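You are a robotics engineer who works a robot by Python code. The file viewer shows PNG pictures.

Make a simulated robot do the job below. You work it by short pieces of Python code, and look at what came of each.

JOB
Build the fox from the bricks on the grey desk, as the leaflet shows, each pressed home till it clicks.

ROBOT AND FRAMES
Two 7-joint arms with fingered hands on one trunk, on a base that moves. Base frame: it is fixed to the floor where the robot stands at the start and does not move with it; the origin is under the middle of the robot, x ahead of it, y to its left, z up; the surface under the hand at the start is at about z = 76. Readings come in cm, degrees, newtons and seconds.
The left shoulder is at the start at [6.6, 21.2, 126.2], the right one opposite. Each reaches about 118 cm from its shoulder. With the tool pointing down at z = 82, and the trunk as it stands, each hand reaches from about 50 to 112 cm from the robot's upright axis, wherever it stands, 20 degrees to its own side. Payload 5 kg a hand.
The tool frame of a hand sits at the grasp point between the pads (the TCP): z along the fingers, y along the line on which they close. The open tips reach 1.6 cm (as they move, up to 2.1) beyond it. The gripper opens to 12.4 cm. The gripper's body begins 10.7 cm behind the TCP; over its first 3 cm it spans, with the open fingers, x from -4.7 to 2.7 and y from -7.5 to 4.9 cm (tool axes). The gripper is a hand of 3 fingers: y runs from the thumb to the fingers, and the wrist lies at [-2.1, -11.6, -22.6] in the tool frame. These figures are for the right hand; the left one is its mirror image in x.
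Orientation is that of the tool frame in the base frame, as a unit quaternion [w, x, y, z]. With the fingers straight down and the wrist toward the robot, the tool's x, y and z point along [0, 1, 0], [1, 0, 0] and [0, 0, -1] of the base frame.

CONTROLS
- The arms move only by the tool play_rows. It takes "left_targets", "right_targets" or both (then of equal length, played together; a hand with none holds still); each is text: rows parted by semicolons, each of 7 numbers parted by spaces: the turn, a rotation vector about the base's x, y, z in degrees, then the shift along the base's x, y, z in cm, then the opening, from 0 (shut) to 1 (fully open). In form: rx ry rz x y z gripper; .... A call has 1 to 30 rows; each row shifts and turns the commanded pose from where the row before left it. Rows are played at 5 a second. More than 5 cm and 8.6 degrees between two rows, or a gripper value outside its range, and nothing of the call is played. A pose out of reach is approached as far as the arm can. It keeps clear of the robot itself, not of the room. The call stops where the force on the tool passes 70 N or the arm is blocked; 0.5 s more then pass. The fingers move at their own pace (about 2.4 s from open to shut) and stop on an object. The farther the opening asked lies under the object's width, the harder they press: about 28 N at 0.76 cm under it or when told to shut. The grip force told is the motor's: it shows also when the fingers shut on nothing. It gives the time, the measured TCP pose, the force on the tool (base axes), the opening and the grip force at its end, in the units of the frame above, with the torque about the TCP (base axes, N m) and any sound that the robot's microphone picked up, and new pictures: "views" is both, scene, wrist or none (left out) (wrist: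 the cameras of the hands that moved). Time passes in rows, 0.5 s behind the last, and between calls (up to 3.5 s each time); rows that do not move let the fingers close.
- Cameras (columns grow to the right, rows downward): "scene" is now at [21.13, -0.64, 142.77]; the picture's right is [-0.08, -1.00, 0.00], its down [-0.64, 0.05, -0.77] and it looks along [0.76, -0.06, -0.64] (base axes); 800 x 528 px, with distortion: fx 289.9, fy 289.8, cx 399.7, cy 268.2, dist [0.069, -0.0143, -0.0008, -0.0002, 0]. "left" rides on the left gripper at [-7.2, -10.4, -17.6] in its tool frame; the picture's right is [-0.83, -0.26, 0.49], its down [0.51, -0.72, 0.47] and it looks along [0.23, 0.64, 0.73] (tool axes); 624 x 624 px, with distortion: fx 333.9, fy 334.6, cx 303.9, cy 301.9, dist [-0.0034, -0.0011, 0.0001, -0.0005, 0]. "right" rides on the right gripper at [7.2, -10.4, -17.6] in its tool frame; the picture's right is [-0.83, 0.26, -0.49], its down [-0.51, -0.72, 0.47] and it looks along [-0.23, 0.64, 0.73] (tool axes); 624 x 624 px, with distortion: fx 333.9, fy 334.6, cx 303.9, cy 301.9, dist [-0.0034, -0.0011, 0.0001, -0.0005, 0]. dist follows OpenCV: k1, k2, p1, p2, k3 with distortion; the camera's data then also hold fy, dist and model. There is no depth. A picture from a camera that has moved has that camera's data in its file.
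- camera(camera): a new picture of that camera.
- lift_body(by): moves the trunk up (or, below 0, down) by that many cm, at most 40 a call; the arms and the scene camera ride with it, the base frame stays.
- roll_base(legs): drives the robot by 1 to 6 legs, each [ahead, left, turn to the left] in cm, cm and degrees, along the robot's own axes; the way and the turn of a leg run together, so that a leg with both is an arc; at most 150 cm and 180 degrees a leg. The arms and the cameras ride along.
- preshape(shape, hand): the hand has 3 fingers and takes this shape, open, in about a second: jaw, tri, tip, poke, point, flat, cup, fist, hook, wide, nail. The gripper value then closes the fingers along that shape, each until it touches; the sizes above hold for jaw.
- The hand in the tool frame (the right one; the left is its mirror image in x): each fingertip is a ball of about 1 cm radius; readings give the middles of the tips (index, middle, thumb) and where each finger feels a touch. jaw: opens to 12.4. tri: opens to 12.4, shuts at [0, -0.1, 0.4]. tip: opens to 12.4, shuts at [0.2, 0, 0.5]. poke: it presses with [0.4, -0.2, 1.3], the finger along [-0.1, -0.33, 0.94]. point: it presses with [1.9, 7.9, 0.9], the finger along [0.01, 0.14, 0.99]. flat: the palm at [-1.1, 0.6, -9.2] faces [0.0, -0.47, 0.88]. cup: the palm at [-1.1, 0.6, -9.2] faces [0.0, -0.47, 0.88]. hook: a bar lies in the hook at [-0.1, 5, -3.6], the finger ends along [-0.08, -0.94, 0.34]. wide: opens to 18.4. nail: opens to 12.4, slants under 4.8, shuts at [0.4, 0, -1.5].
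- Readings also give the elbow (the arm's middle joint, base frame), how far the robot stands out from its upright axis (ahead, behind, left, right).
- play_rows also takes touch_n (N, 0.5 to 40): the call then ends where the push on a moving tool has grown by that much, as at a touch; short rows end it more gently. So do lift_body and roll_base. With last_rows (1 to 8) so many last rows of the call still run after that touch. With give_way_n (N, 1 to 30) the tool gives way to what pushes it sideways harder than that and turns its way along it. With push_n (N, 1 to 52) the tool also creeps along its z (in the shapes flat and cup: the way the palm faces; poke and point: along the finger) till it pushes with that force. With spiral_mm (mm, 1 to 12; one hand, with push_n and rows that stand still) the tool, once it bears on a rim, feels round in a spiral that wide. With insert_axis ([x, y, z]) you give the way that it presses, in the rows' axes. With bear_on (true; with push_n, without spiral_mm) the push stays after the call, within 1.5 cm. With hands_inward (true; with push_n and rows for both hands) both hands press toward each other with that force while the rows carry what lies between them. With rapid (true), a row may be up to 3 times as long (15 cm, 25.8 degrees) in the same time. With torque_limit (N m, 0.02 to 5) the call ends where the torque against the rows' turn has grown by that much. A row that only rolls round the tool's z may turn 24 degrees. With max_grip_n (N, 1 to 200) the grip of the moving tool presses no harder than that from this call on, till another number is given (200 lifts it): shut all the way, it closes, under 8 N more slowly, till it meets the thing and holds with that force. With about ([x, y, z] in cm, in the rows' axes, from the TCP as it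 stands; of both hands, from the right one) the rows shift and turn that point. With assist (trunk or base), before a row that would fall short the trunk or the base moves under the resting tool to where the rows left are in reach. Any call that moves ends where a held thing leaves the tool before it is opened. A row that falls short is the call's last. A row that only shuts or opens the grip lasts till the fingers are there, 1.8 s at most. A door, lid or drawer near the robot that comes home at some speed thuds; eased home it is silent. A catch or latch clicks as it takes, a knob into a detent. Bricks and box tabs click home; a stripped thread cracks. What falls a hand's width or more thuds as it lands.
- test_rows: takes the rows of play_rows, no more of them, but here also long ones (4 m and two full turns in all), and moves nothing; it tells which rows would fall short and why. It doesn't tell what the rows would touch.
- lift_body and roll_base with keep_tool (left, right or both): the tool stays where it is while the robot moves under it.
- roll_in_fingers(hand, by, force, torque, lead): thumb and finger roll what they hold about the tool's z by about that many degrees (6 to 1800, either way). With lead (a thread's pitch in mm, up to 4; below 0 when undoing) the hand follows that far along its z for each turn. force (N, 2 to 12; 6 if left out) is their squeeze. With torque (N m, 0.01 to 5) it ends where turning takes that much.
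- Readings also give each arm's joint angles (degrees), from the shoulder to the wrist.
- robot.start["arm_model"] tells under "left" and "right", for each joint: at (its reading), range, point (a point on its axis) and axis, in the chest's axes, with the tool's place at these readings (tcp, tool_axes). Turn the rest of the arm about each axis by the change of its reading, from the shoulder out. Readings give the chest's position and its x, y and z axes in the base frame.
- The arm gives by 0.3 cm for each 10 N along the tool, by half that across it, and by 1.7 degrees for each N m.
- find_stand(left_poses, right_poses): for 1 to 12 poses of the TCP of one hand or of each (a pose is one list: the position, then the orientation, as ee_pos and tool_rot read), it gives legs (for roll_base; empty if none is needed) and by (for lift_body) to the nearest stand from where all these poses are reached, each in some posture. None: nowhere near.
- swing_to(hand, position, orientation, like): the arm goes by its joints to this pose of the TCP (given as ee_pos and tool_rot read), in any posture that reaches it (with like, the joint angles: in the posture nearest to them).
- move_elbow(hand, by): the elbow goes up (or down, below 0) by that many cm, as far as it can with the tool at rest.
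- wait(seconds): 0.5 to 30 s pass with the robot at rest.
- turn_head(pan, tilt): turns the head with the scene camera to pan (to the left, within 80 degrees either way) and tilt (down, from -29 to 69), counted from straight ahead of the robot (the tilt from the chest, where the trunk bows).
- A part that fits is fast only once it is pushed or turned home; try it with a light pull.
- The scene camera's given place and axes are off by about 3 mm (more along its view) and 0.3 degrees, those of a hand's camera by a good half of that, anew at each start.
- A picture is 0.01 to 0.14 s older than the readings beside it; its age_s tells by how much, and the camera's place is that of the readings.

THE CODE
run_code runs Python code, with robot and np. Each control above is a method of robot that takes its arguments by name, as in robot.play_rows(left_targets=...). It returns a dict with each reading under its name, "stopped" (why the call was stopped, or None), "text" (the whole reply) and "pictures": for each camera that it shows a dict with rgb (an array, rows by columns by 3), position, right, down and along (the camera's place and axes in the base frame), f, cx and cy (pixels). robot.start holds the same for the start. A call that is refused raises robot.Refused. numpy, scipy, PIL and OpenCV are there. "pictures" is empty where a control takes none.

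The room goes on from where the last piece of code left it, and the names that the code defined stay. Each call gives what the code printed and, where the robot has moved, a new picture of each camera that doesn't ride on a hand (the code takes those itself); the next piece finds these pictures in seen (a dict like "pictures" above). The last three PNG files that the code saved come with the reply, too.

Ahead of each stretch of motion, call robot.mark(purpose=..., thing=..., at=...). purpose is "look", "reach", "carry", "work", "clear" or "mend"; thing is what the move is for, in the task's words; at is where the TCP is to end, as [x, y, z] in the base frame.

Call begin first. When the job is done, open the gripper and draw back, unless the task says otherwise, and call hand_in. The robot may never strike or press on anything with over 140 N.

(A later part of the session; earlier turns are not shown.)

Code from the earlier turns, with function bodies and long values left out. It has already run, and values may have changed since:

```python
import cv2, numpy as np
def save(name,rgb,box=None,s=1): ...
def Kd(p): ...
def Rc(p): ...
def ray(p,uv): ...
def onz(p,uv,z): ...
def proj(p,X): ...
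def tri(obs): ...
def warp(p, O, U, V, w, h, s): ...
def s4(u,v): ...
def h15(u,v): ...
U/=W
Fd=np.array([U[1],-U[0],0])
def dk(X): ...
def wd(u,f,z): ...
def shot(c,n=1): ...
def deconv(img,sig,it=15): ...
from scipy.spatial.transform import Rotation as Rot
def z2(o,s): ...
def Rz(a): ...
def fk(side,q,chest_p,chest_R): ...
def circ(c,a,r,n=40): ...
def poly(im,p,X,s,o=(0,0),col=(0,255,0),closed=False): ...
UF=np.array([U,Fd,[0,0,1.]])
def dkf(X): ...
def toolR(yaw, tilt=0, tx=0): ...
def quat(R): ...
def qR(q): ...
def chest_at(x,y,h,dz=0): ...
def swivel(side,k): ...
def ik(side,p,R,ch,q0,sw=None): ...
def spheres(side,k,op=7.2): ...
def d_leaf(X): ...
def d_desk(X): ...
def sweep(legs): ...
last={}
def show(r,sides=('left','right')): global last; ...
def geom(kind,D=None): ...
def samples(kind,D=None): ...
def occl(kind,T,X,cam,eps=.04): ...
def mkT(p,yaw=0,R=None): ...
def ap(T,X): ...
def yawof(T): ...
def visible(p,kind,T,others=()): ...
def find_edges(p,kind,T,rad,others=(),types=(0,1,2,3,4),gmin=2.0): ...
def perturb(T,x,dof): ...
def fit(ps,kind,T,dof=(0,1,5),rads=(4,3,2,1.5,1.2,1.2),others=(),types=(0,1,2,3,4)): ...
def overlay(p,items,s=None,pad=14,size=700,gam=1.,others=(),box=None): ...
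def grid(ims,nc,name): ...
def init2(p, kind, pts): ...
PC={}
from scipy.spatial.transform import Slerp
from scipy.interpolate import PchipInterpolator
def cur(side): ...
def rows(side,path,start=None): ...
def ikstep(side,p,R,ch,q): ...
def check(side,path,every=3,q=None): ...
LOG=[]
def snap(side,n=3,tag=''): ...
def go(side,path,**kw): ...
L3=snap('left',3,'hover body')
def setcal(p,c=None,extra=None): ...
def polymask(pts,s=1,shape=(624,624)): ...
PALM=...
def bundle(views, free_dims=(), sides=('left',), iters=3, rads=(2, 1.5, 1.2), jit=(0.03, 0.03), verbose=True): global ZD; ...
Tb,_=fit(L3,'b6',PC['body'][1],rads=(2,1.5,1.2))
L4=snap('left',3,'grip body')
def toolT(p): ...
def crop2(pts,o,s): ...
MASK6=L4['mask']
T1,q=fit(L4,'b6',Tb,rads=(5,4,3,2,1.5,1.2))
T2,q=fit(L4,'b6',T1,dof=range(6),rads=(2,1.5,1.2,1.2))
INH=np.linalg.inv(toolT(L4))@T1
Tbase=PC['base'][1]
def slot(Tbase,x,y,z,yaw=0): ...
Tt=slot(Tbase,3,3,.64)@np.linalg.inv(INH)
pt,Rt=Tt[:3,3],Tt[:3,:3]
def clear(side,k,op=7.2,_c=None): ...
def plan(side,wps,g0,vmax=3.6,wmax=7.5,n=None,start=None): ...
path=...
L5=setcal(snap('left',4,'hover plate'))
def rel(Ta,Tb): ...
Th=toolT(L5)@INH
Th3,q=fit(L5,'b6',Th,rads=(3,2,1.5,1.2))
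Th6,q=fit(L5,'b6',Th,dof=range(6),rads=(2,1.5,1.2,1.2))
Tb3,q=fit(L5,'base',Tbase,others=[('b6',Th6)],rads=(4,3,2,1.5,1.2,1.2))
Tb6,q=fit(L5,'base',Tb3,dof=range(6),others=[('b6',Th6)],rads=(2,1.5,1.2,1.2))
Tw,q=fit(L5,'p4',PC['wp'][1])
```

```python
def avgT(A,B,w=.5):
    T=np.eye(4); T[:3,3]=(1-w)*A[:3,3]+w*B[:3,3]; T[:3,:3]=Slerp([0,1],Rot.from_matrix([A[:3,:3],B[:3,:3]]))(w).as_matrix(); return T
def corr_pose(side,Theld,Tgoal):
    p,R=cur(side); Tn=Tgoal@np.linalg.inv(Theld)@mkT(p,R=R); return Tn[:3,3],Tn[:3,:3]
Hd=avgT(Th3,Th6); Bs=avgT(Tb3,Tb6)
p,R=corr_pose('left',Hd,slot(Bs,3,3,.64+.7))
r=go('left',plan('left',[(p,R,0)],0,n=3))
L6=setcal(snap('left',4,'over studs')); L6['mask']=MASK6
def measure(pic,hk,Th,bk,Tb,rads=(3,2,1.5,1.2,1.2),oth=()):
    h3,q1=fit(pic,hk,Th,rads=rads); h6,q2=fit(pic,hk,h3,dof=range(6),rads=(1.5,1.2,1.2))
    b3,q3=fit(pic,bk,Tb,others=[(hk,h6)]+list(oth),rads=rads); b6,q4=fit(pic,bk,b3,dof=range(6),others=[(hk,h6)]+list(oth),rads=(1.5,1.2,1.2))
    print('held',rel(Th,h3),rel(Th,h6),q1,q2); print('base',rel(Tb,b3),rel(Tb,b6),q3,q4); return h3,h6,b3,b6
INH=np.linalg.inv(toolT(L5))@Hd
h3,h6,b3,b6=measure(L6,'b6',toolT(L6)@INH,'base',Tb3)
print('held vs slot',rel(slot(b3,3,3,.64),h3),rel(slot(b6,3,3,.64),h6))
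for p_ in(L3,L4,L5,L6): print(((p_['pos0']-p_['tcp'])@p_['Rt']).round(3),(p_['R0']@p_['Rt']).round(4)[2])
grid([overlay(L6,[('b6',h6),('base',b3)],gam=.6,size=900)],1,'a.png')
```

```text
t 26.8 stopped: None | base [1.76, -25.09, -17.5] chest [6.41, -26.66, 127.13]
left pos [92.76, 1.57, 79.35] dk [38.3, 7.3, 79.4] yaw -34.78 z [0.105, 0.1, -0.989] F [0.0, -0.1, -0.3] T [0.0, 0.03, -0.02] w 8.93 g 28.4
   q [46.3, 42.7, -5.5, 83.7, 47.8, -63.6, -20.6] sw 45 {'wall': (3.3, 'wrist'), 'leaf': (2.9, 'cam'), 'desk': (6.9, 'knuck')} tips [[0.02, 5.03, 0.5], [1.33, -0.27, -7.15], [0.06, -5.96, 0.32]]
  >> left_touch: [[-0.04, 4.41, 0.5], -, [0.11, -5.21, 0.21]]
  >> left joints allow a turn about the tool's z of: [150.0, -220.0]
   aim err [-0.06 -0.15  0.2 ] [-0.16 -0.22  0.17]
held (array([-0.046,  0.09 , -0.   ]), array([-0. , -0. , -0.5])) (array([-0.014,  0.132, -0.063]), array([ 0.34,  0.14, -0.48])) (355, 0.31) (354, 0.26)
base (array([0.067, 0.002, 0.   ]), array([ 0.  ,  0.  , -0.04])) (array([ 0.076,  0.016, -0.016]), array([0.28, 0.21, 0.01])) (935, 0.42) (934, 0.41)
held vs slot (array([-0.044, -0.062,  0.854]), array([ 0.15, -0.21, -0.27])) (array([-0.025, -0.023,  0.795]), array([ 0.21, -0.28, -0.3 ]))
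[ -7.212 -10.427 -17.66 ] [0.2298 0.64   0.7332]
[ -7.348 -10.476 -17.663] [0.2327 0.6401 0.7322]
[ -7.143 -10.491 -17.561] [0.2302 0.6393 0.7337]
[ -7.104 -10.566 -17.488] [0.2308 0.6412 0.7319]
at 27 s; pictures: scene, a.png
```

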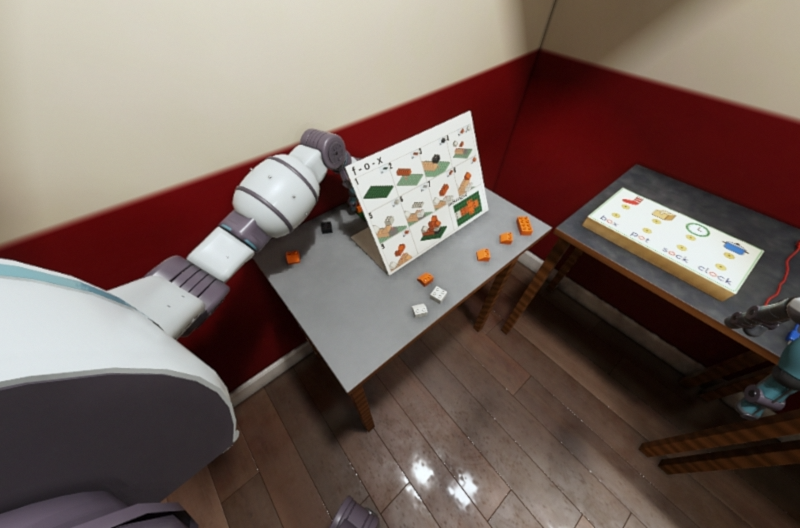

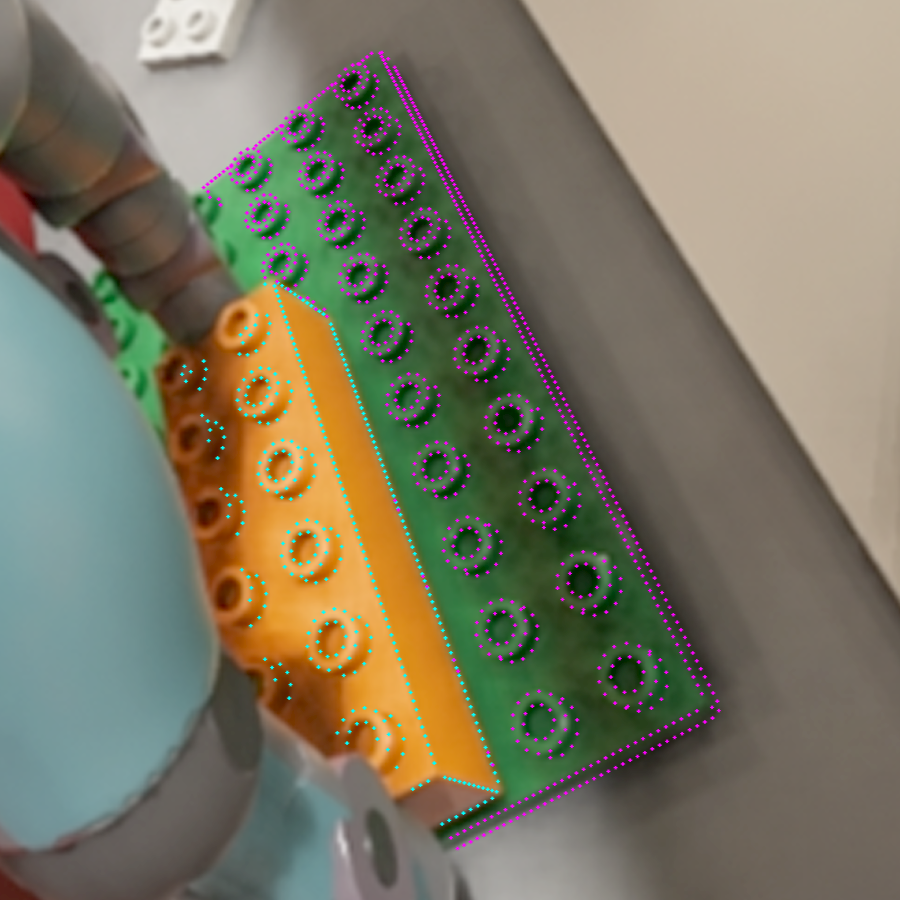

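```python
CAMT={}
def camT(p): T=np.eye(4); T[:3,:3]=p['R0'].T; T[:3,3]=p['pos0']; return T
def upd_camT(side):
    Ds=[np.linalg.inv(toolT(p))@camT(p) for p in LOG if p['side']==side and 'R0' in p]
    m=1 if side=='right' else -1
    T=np.eye(4); T[:3,3]=(np.sum([D[:3,3] for D in Ds],0)+8*np.array([7.2*m,-10.4,-17.6]))/(len(Ds)+8); T[:3,:3]=Rot.from_matrix([D[:3,:3] for D in Ds]).mean().as_matrix(); CAMT[side]=T
upd_camT('left')
def toolC(p): return camT(p)@np.linalg.inv(CAMT[p['side']])   # tool pose from the camera's own (less noisy) pose
def relmove(side,Theld,Tgoal,pic):
    Tt=toolC(pic); Tn=Tgoal@np.linalg.inv(Theld)@Tt
    return (Tt[:3,3],Tt[:3,:3]),(Tn[:3,3],Tn[:3,:3])
def play(side,path,start,**kw):
    r=robot.play_rows(**{side+'_targets':rows(side,path,start)},**kw); show(r,[side]); return r
for p_ in(L4,L5,L6): print(toolC(p_)[:3,3].round(2),p_['tcp'])
Hd=avgT(h3,h6); Bs=avgT(b3,b6); INH=np.linalg.inv(toolC(L6))@Hd
s0,(p,R)=relmove('left',Hd,slot(Bs,3,3,.64+.6),L6)
robot.mark(purpose='work',thing='press the orange 2x6 brick home (step 2)',at=(p-[0,0,.6]).round(1).tolist())
path=[(p,R,0)]+[(p-[0,0,.15*i],R,0) for i in range(1,7)]
r=play('left',path,s0,touch_n=5)
L7=setcal(snap('left',3,'touch')); L7['mask']=MASK6
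h3,h6,b3,b6=measure(L7,'b6',toolC(L7)@INH,'base',Tb3)
print('held vs slot',rel(slot(b3,3,3,.64),h3),rel(slot(b6,3,3,.64),h6))
grid([overlay(L7,[('b6',h6),('base',b3)],gam=.6,size=900)],1,'a.png')
```

```text
[64.67 -0.92 77.88] [64.8  -0.95 77.82]
[93.09  1.83 80.15] [93.12  1.74 80.2 ]
[92.74  1.72 79.27] [92.76  1.57 79.35]
t 28.4 stopped: stopped in row 5 (left hand): the force on the tool changed by as much as was asked; the commanded pose now lies on the row's line, as far along as the tool got | base [1.76, -25.09, -17.5] chest [6.37, -26.67, 127.13]
left pos [92.7, 1.78, 78.88] dk [38.1, 7.1, 78.9] yaw -34.53 z [0.095, 0.106, -0.99] F [1.5, -1.3, 2.3] T [0.01, 0.0, -0.01] w 8.92 g 28.0
   q [46.4, 42.5, -5.8, 83.2, 47.4, -63.7, -20.2] sw 45 {'wall': (3.4, 'wrist'), 'leaf': (3.0, 'cam'), 'desk': (6.3, 'knuck')} tips [[0.02, 5.03, 0.5], [1.33, -0.27, -7.15], [0.04, -5.93, 0.44]]
  >> left_touch: [[0.04, 4.36, 0.52], -, [0.0, -5.18, 0.38]]
  >> left joints allow a turn about the tool's z of: [150.0, -220.0]
  >> stopped in row 5 (left hand): the force on the tool changed by as much as was asked; the commanded pose now lies on the row's line, as far along as the tool got
held (array([ 0.009, -0.019,  0.   ]), array([-0.  ,  0.  ,  0.39])) (array([ 0.048, -0.003, -0.058]), array([-0.4 , -0.21,  0.28])) (356, 0.27) (355, 0.26)
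base (array([ 0.166, -0.069,  0.   ]), array([0.  , 0.  , 0.46])) (array([ 0.108, -0.093,  0.116]), array([0.4 , 0.09, 0.49])) (908, 0.44) (917, 0.38)
held vs slot (array([-0.089, -0.05 ,  0.513]), array([0.32, 0.29, 0.1 ])) (array([ 0.006, -0.002,  0.334]), array([-0.48, -0.01, -0.05]))
at 28 s; pictures: scene, a.png
```

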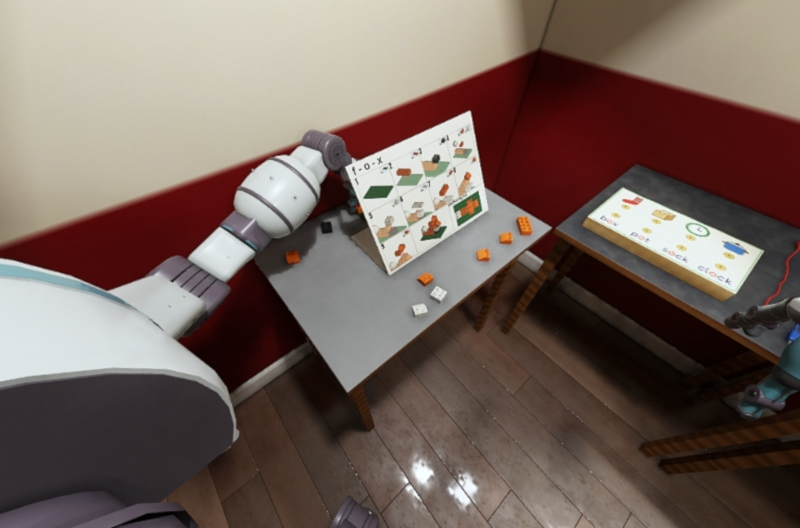

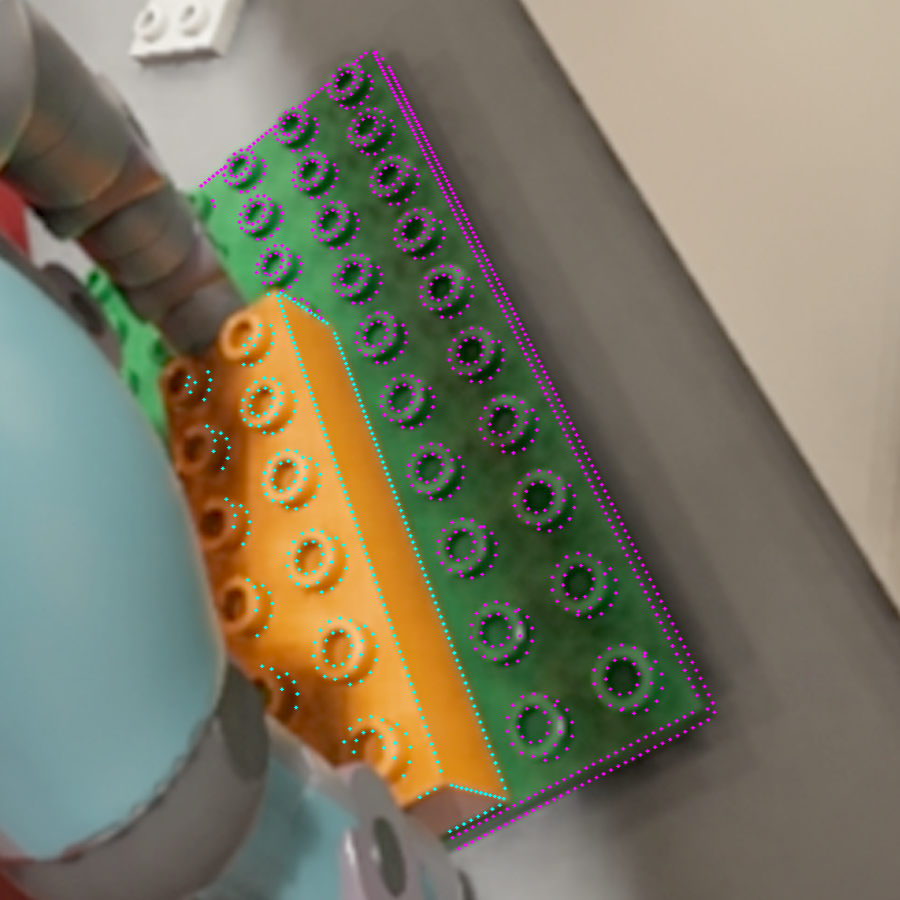

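```python
def still(n,g=0): return '; '.join([f'0 0 0 0 0 0 {g}']*n)
try:
    r=robot.play_rows(left_targets=still(5),push_n=25,insert_axis=[0,0,-1]); show(r,['left'])
except robot.Refused as e:
    print('refused',e)
L8=setcal(snap('left',3,'pressed')); L8['mask']=MASK6
h3,h6,b3,b6=measure(L8,'b6',toolC(L8)@INH,'base',b3)
print('held vs slot',rel(slot(b3,3,3,.64),h3),rel(slot(b6,3,3,.64),h6),toolC(L8)[:3,3])
grid([overlay(L8,[('b6',h6),('base',b3)],gam=.6,size=900)],1,'a.png')
```

```text
t 29.6 stopped: None | base [1.76, -25.09, -17.5] chest [6.11, -26.86, 127.07]
left pos [92.76, 1.56, 78.63] dk [38.3, 7.3, 78.6] yaw -34.4 z [0.103, 0.108, -0.989] F [-1.3, 0.4, 24.0] T [0.1, 0.12, 0.0] w 8.81 g 27.6
   q [46.4, 42.3, -6.0, 82.8, 47.0, -63.1, -20.3] sw 45 {'wall': (3.7, 'wrist'), 'leaf': (3.0, 'cam'), 'desk': (6.1, 'knuck')} tips [[0.13, 4.94, 0.58], [1.33, -0.27, -7.15], [0.11, -5.86, 0.34]]
  >> left_mean force: [-0.95, 0.68, 15.85]
  >> left_touch: [[0.13, 4.33, 0.52], -, [0.07, -5.07, 0.3]]
  >> right_mean force: [0.01, -0.32, -0.05]
  >> left joints allow a turn about the tool's z of: [150.0, -220.0]
held (array([ 0.043,  0.143, -0.002]), array([-0. ,  0. ,  0.1])) (array([-0.048,  0.033,  0.138]), array([-1.16, -0.03,  0.27])) (325, 0.43) (323, 0.28)
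base (array([-0.082, -0.078,  0.   ]), array([ 0.  ,  0.  , -0.09])) (array([-0.106, -0.088,  0.047]), array([ 0.11,  0.  , -0.08])) (957, 0.41) (945, 0.38)
held vs slot (array([0.037, 0.082, 0.264]), array([ 0.7 ,  0.09, -0.11])) (array([-0.03 , -0.017,  0.355]), array([-0.57,  0.05,  0.05])) [92.65842967  1.53185863 78.708763  ]
at 30 s; pictures: scene, a.png
```

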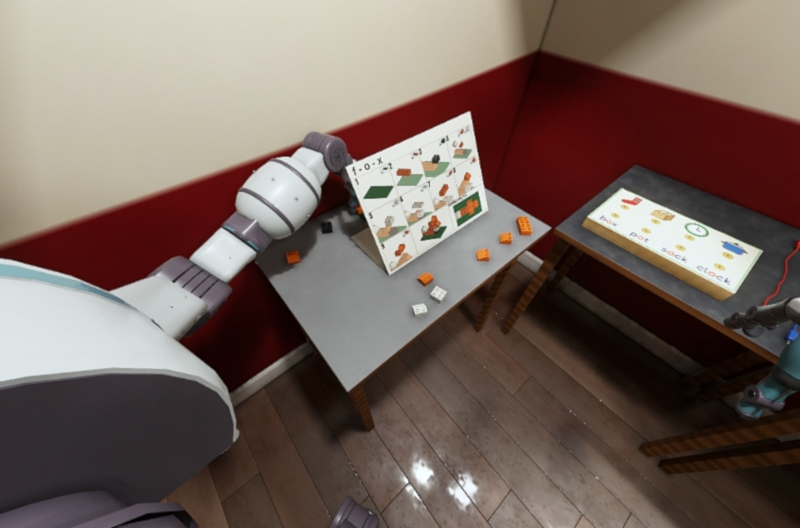

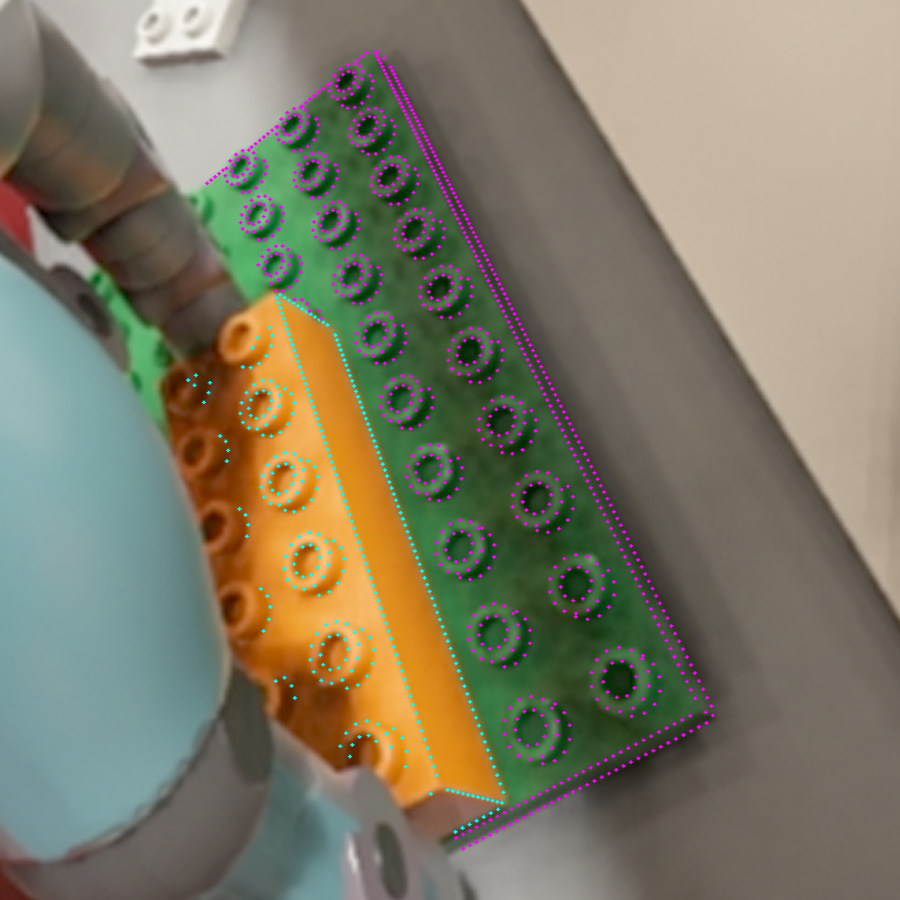

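```python
r=robot.play_rows(left_targets=still(7),push_n=40,insert_axis=[0,0,-1]); show(r,['left'])
L9=setcal(snap('left',3,'pressed')); L9['mask']=MASK6
h3,h6,b3,b6=measure(L9,'b6',toolC(L9)@np.linalg.inv(toolC(L8))@h6,'base',b3)
print('held vs slot',rel(slot(b3,3,3,.64),h3),rel(slot(b6,3,3,.64),h6),toolC(L9)[:3,3])
grid([overlay(L9,[('b6',h6),('base',b3)],gam=.6,size=900)],1,'a.png')
```

```text
t 31.2 stopped: None | base [1.76, -25.09, -17.5] chest [5.9, -26.76, 127.15]
left pos [92.79, 1.59, 78.32] dk [38.3, 7.3, 78.3] yaw -34.43 z [0.121, 0.104, -0.987] F [-3.1, 2.8, 39.2] T [-0.06, -0.18, 0.02] w 8.68 g 27.7
   q [45.9, 42.0, -5.8, 82.5, 46.9, -61.6, -20.7] sw 45 {'wall': (3.7, 'wrist'), 'leaf': (3.3, 'cam'), 'desk': (5.8, 'knuck')} tips [[0.18, 4.92, 0.46], [1.33, -0.27, -7.15], [0.16, -5.98, 0.26]]
  >> left_mean force: [-2.44, 1.26, 33.74]
  >> left_touch: [[0.26, 4.63, 0.7], -, [0.27, -5.27, 0.43]]
  >> right_mean force: [0.04, 0.23, -0.13]
  >> left joints allow a turn about the tool's z of: [150.0, -210.0]
held (array([0.047, 0.138, 0.   ]), array([-0.01,  0.  , -0.63])) (array([ 0.205,  0.239, -0.197]), array([ 0.47, -2.01, -1.55])) (173, 0.44) (176, 0.44)
base (array([-0.111, -0.009,  0.   ]), array([0.  , 0.  , 0.01])) (array([-0.113, -0.003, -0.012]), array([0.07, 0.29, 0.1 ])) (934, 0.4) (940, 0.39)
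held vs slot (array([ 0.152,  0.189, -0.086]), array([-0.28, -0.83, -0.48])) (array([ 0.314,  0.288, -0.284]), array([ 0.13, -3.14, -1.48])) [92.71625884  1.57321177 78.22908805]
at 31 s; pictures: scene, a.png
```

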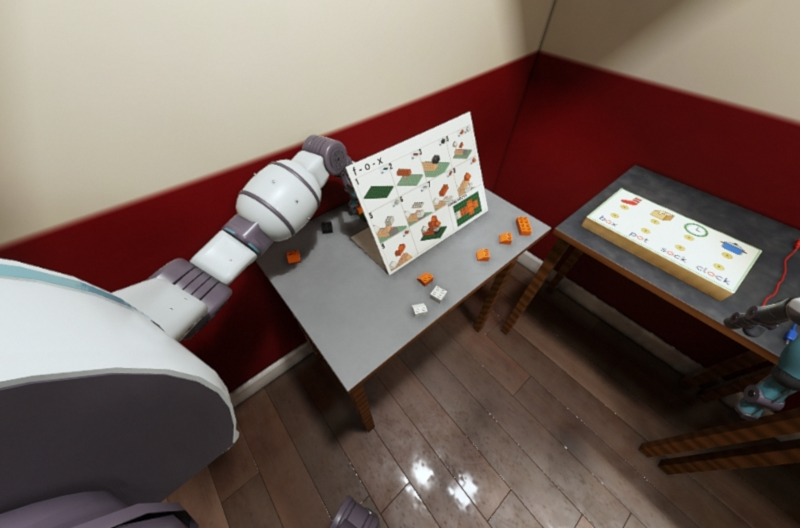

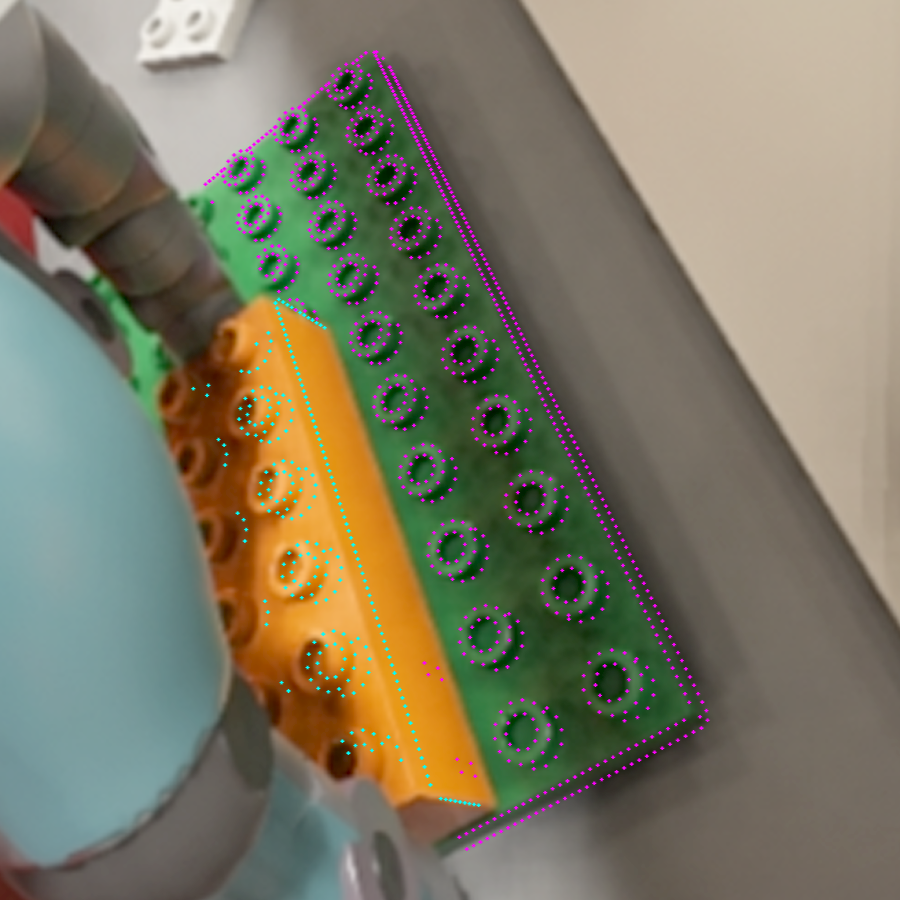

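```python
def multifit(pic,kind,T,cands,dof=range(6),others=()):
    best=[]
    for c in cands:
        T0=T@mkT(c[:3],R=Rot.from_rotvec(np.radians(c[3:])).as_matrix())
        T1,q=fit(pic,kind,T0,dof=dof,rads=(2.4,2,1.5,1.2,1.0),others=others)
        i,uv,n,w=find_edges(pic,kind,T1,1.0,others); r=((proj(pic,ap(T1,samples(kind)[0][i]))-uv)*n).sum(1)
        best.append((float((w*w*np.exp(-(r/.5)**2)).sum()),T1,q))
    best.sort(key=lambda a:-a[0]); return best
So=slot(b3,3,3,.64)
B=multifit(L9,'b6',So,[np.array([0,dy,dz,rx,0,0]) for rx in(-3,-6,-9) for dy in(0,.1) for dz in(.15,.3)])
for sc,T,q in B[:5]: print(round(sc,1),rel(So,T),q)
h6=B[0][1]
print('in hand',(np.linalg.inv(toolC(L9))@h6).round(3))
print('tips in brick frame',ap(np.linalg.inv(h6)@toolC(L9),last['left_fingertips']).round(2))
for pp in (L7,L8): 
    Bq=multifit(pp,'b6',So,[np.array([0,0,.35,rx,0,0]) for rx in(0,-2)]); bb,_=fit(pp,'base',b3,others=[('b6',Bq[0][1])],rads=(3,2,1.5,1.2))
    print(rel(slot(bb,3,3,.64),Bq[0][1]),ap(np.linalg.inv(Bq[0][1])@toolC(pp),pp['tips']).round(2).tolist())
grid([overlay(L9,[('b6',h6)],gam=.6,size=800),overlay(L9,[('b6',h6)],gam=.6,size=800,box=np.array([335,425,45]))],2,'a.png')
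r=robot.wait(seconds=.5); show(r,['left'])
```

```text
200.9 (array([-0.062, -0.049,  0.255]), array([-5.49,  0.48,  0.27])) (275, 0.26)
200.8 (array([-0.056, -0.045,  0.246]), array([-5.52,  0.45,  0.25])) (275, 0.27)
200.6 (array([-0.057, -0.045,  0.248]), array([-5.51,  0.46,  0.25])) (275, 0.26)
200.4 (array([-0.054, -0.044,  0.244]), array([-5.53,  0.42,  0.24])) (276, 0.27)
200.4 (array([-0.057, -0.045,  0.247]), array([-5.52,  0.45,  0.25])) (275, 0.26)
in hand [[-0.007  0.969  0.246 -0.329]
 [ 0.999 -0.006  0.05  -0.734]
 [ 0.05   0.246 -0.968  1.256]
 [ 0.     0.     0.     1.   ]]
tips in brick frame [[ 5.6   0.26  1.18]
 [ 0.03 -0.47  8.57]
 [-5.29  0.26  0.82]]
(array([0.151, 0.063, 0.452]), array([-0.1 , -0.  , -0.13])) [[5.48, 0.18, 1.47], [0.0, 0.36, 9.11], [-5.48, 0.18, 1.29]]
(array([-0.049, -0.028,  0.393]), array([-0.53,  0.01,  0.04])) [[5.48, 0.25, 1.24], [0.06, 0.2, 8.92], [-5.32, 0.18, 1.19]]
t 31.8 stopped: None | base [1.76, -25.09, -17.5] chest [5.9, -26.76, 127.14]
left pos [92.79, 1.59, 78.32] dk [38.3, 7.3, 78.3] yaw -34.33 z [0.121, 0.104, -0.987] F [-4.1, 3.0, 38.3] T [-0.05, -0.23, 0.01] w 8.68 g 27.8
   q [45.9, 42.0, -5.7, 82.5, 46.9, -61.5, -20.7] sw 45 {'wall': (3.6, 'wrist'), 'leaf': (3.3, 'cam'), 'desk': (5.9, 'knuck')} tips [[0.18, 4.92, 0.46], [1.33, -0.27, -7.15], [0.16, -5.98, 0.26]]
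  >> left_mean force: [-3.56, 1.94, 38.91]
  >> left_touch: [[0.2, 4.57, 0.77], -, [0.19, -5.22, 0.48]]
  >> right_mean force: [-0.04, 0.11, 0.21]
at 32 s; pictures: scene, a.png
```

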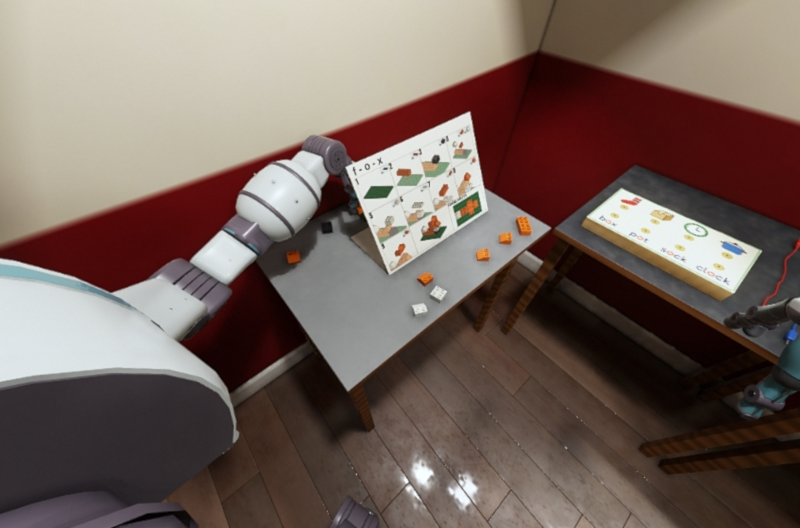

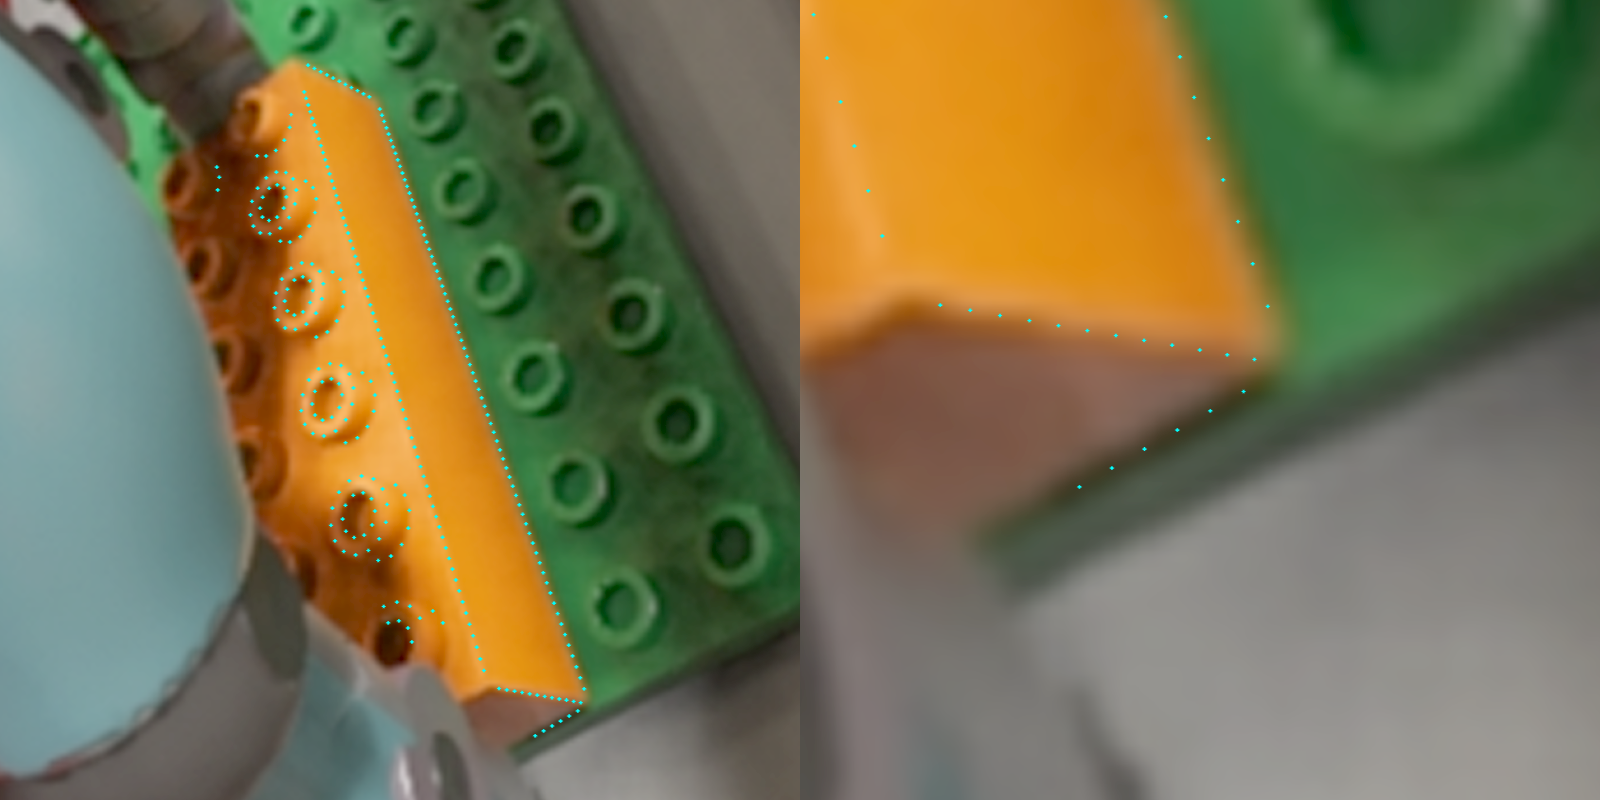

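```python
rv=U*1.0; d=Fd*.035-U*.012
txt='; '.join([f'{rv[0]:.3f} {rv[1]:.3f} 0 {d[0]:.3f} {d[1]:.3f} 0 0']*4)+'; '+still(3)
r=robot.play_rows(left_targets=txt,push_n=50,insert_axis=[0,0,-1]); show(r,['left'])
L10=setcal(snap('left',3,'pressed')); L10['mask']=MASK6
b3,q=fit(L10,'base',b3,others=[('b6',So)],rads=(4,3,2,1.5,1.2)); So=slot(b3,3,3,.64)
B=multifit(L10,'b6',So,[np.array([0,0,dz,rx,0,0]) for rx in(0,-3,-6) for dz in(0,.25)])
for sc,T,q in B[:3]: print(round(sc,1),rel(So,T),q)
h6=B[0][1]; print('tips in brick frame',ap(np.linalg.inv(h6)@toolC(L10),last['left_fingertips']).round(2))
grid([overlay(L10,[('b6',h6),('base',b3)],gam=.6,size=900)],1,'a.png')
```

```text
t 33.3 stopped: None | base [1.76, -25.09, -17.5] chest [5.69, -26.83, 127.03]
left pos [92.76, 1.53, 78.1] dk [38.3, 7.3, 78.1] yaw -34.45 z [0.178, 0.151, -0.972] F [-3.3, 4.6, 48.9] T [-0.31, -0.71, 0.17] w 8.67 g 27.8
   q [44.1, 41.9, -6.1, 84.8, 42.6, -58.8, -19.5] sw 46 {'wall': (5.5, 'wrist'), 'leaf': (2.8, 'cam'), 'desk': (5.5, 'knuck')} tips [[0.13, 4.84, 0.31], [1.33, -0.27, -7.15], [0.36, -5.95, 0.29]]
  >> left_mean force: [-3.58, 4.0, 48.22]
  >> left_touch: [[0.16, 4.82, 0.98], -, [0.24, -5.3, 0.51]]
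  >> right_mean force: [0.13, -0.01, -0.17]
  >> left joints allow a turn about the tool's z of: [150.0, -210.0]
66.7 (array([-0.094, -0.081,  0.304]), array([-10.45,   0.37,   1.19])) (173, 0.5)
45.4 (array([ 0.177,  0.044, -0.38 ]), array([-10.47,   1.36,   0.8 ])) (144, 0.43)
42.0 (array([0.08 , 0.149, 0.16 ]), array([-1.83, -1.04,  0.66])) (123, 0.44)
tips in brick frame [[ 5.48 -0.06  1.34]
 [-0.19 -1.61  8.31]
 [-5.26  0.78  0.75]]
at 33 s; pictures: scene, a.png
```

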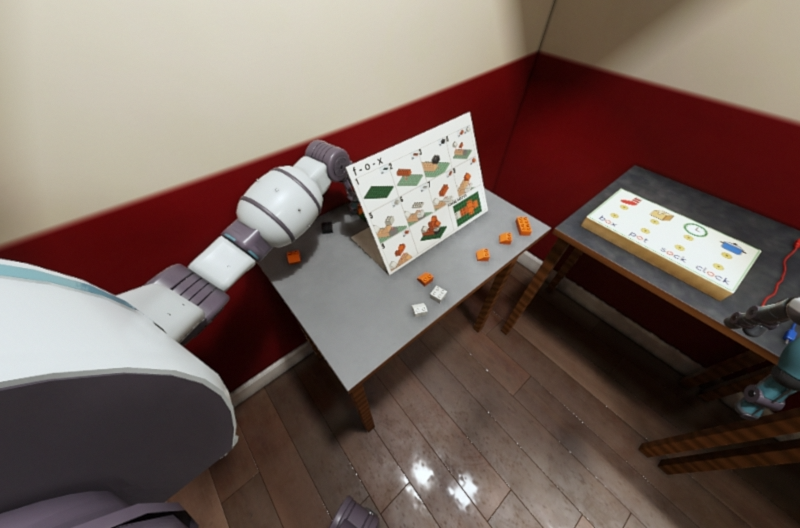

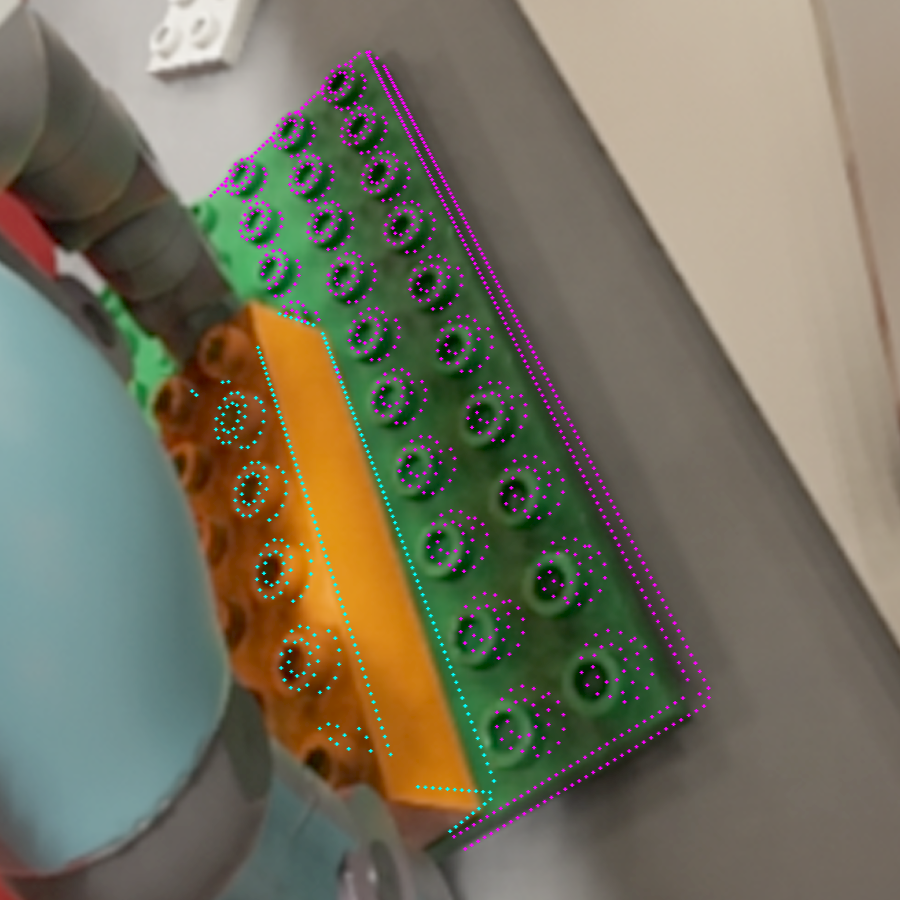

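```python
Bb=multifit(L10,'base',b3,[np.array([dx,dy,0,0,0,rz]) for dx in(0,-.2) for dy in(0,.2,.35) for rz in(0,-1.2)],dof=(0,1,5),others=[('b6',h6)])
for sc,T,q in Bb[:3]: print(round(sc,1),rel(Tb3,T),q)
b3=Bb[0][1]; So=slot(b3,3,3,.64)
B=multifit(L10,'b6',So,[np.array([0,dy,dz,rx,0,0]) for rx in(-3,-6,-9) for dz in(.1,.3) for dy in (0,.15)])
for sc,T,q in B[:3]: print(round(sc,1),rel(So,T),q)
h6=B[0][1]; print('tips in brick frame',ap(np.linalg.inv(h6)@toolC(L10),last['left_fingertips']).round(2))
print('touch in slot frame',ap(np.linalg.inv(So)@toolC(L10),[[0.16, 4.82, 0.98],[0.24, -5.3, 0.51]]).round(2))
grid([overlay(L10,[('b6',h6),('base',b3)],gam=.6,size=900)],1,'a.png')
save('b.png',(255*(L10['rgb']/255.)**.6).astype(np.uint8),(250,280,400,480),6)
```

```text
406.3 (array([0.139, 0.033, 0.   ]), array([0. , 0. , 0.4])) (912, 0.39)
404.8 (array([0.139, 0.033, 0.   ]), array([0.  , 0.  , 0.35])) (930, 0.39)
404.6 (array([0.14 , 0.032, 0.   ]), array([0.  , 0.  , 0.34])) (942, 0.4)
167.8 (array([-0.1  , -0.102,  0.318]), array([-7.06,  0.19,  0.14])) (244, 0.3)
167.8 (array([-0.101, -0.102,  0.319]), array([-7.06,  0.21,  0.14])) (244, 0.3)
167.7 (array([-0.101, -0.102,  0.318]), array([-7.06,  0.2 ,  0.14])) (244, 0.3)
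tips in brick frame [[ 5.44  0.04  1.3 ]
 [-0.18 -1.34  8.35]
 [-5.32  0.36  0.65]]
touch in slot frame [[ 5.37  0.29  0.94]
 [-4.76  0.26  0.74]]
at 33 s; pictures: a.png, b.png
```

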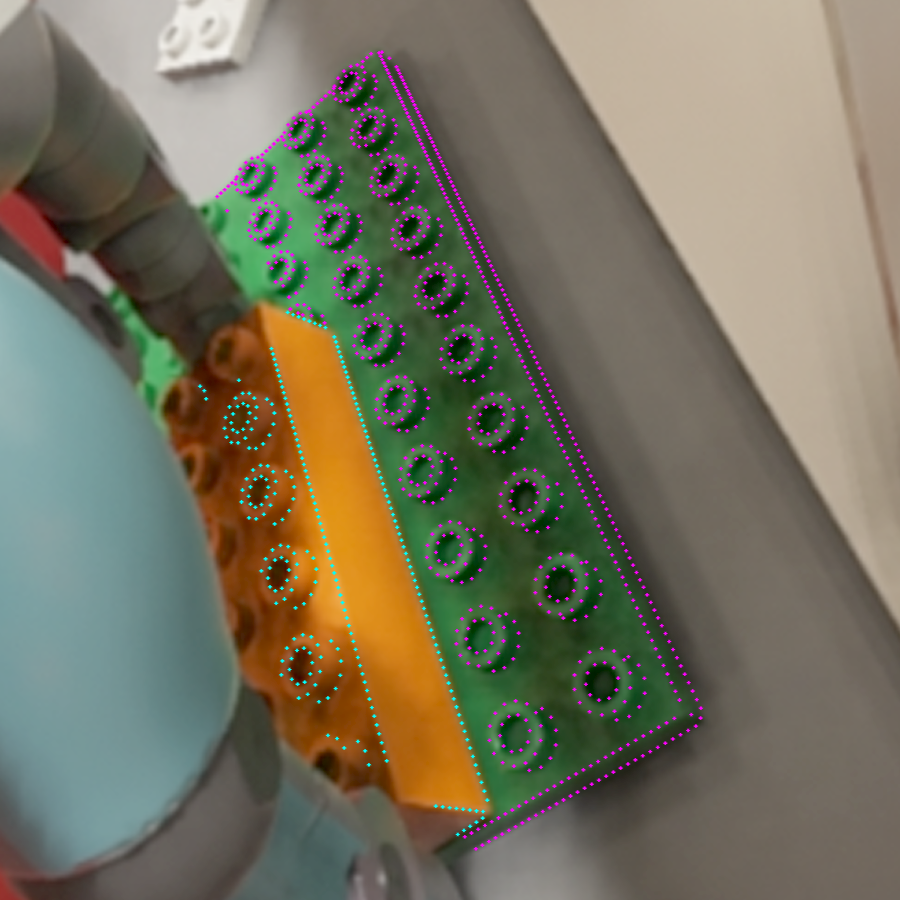

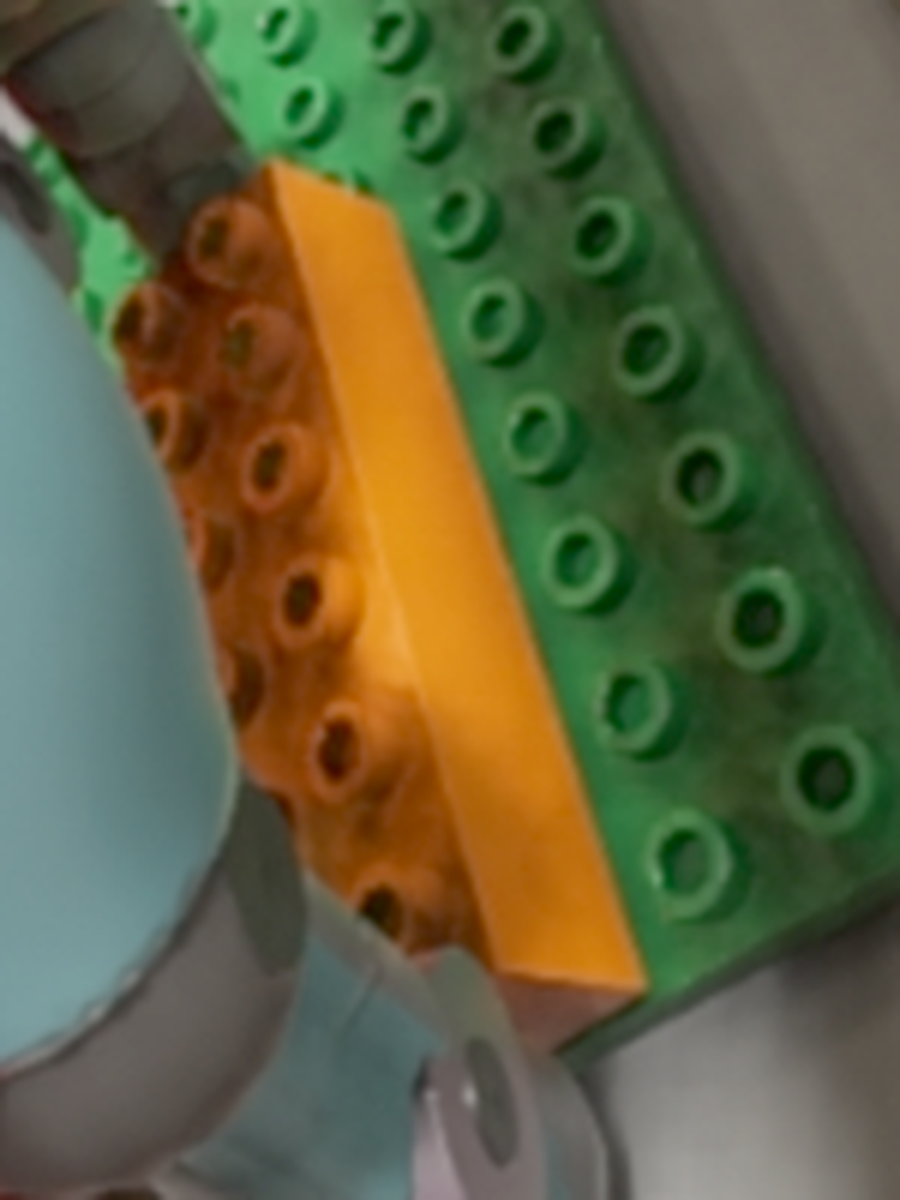

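```python
robot.mark(purpose='mend',thing='orange 2x6 brick: press its raised side home from above',at=(So[:3,3]+[0,0,3.6]+Fd*.8).round(1).tolist())
Tt=toolC(L10); p0,R0_=Tt[:3,3],Tt[:3,:3]
Rp=toolR(yawof(b3),8,0)
ptop=ap(So,[0,-.6,1.92+.4+.15+1.3+.7])
txt='0 0 0 -0.02 0.03 0.7 0; 0 0 0 -0.02 0.03 0.6 0; 0 0 0 0 0 0 0; 0 0 0 0 0 0 0.9; '
start=(p0-[0,0,.15],R0_)
path=plan('left',[(np.r_[p0[:2],ptop[2]-.6],R0_,.9),(ptop,Rp,.9)],.9,n=4,start=start)
path=path+[(ptop,Rp,.52)]
print(dk(ptop)); check('left',path,0)
r=robot.play_rows(left_targets=txt+rows('left',path,start)); show(r,['left'])
L11=setcal(snap('left',3,'above body'))
save('b.png',(255*(L11['rgb']/255.)**.6).astype(np.uint8),(240,250,470,520),4)
```

```text
[[37.8  7.8 81.1]]
   4 [37.8, 7.8, 81.1] err 0.0 sw 45 [48.0, 43.0, -6.0, 84.0, 48.0, -67.0, -19.0] {'wall': (4.0, 'wrist'), 'leaf': (1.3, 'cam'), 'desk': (8.5, 'knuck')}
  worst {'wall': (4.0, 'wrist', 3), 'leaf': (1.3, 'cam', 2), 'desk': (6.7, 'knuck', 0)} rows 5
t 37.7 stopped: None | base [1.76, -25.09, -17.5] chest [6.25, -26.87, 127.06]
left pos [92.05, 1.5, 79.55] dk [37.7, 7.8, 79.6] yaw -34.79 z [0.031, 0.131, -0.991] F [1.8, -0.4, 4.2] T [0.13, 0.21, -0.03] w 9.11 g 28.2
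   q [48.5, 43.0, -7.5, 83.1, 47.4, -68.5, -19.1] sw 45 {'wall': (3.9, 'wrist'), 'leaf': (1.8, 'cam'), 'desk': (6.6, 'knuck')} tips [[0.04, 5.05, 0.52], [1.24, -0.5, -6.47], [0.15, -5.5, 0.39]]
  >> left_touch: [[-0.07, 4.57, 0.59], -, [-0.1, -4.75, 0.8]]
  >> left joints allow a turn about the tool's z of: [150.0, -220.0]
at 38 s; pictures: scene, b.png
```

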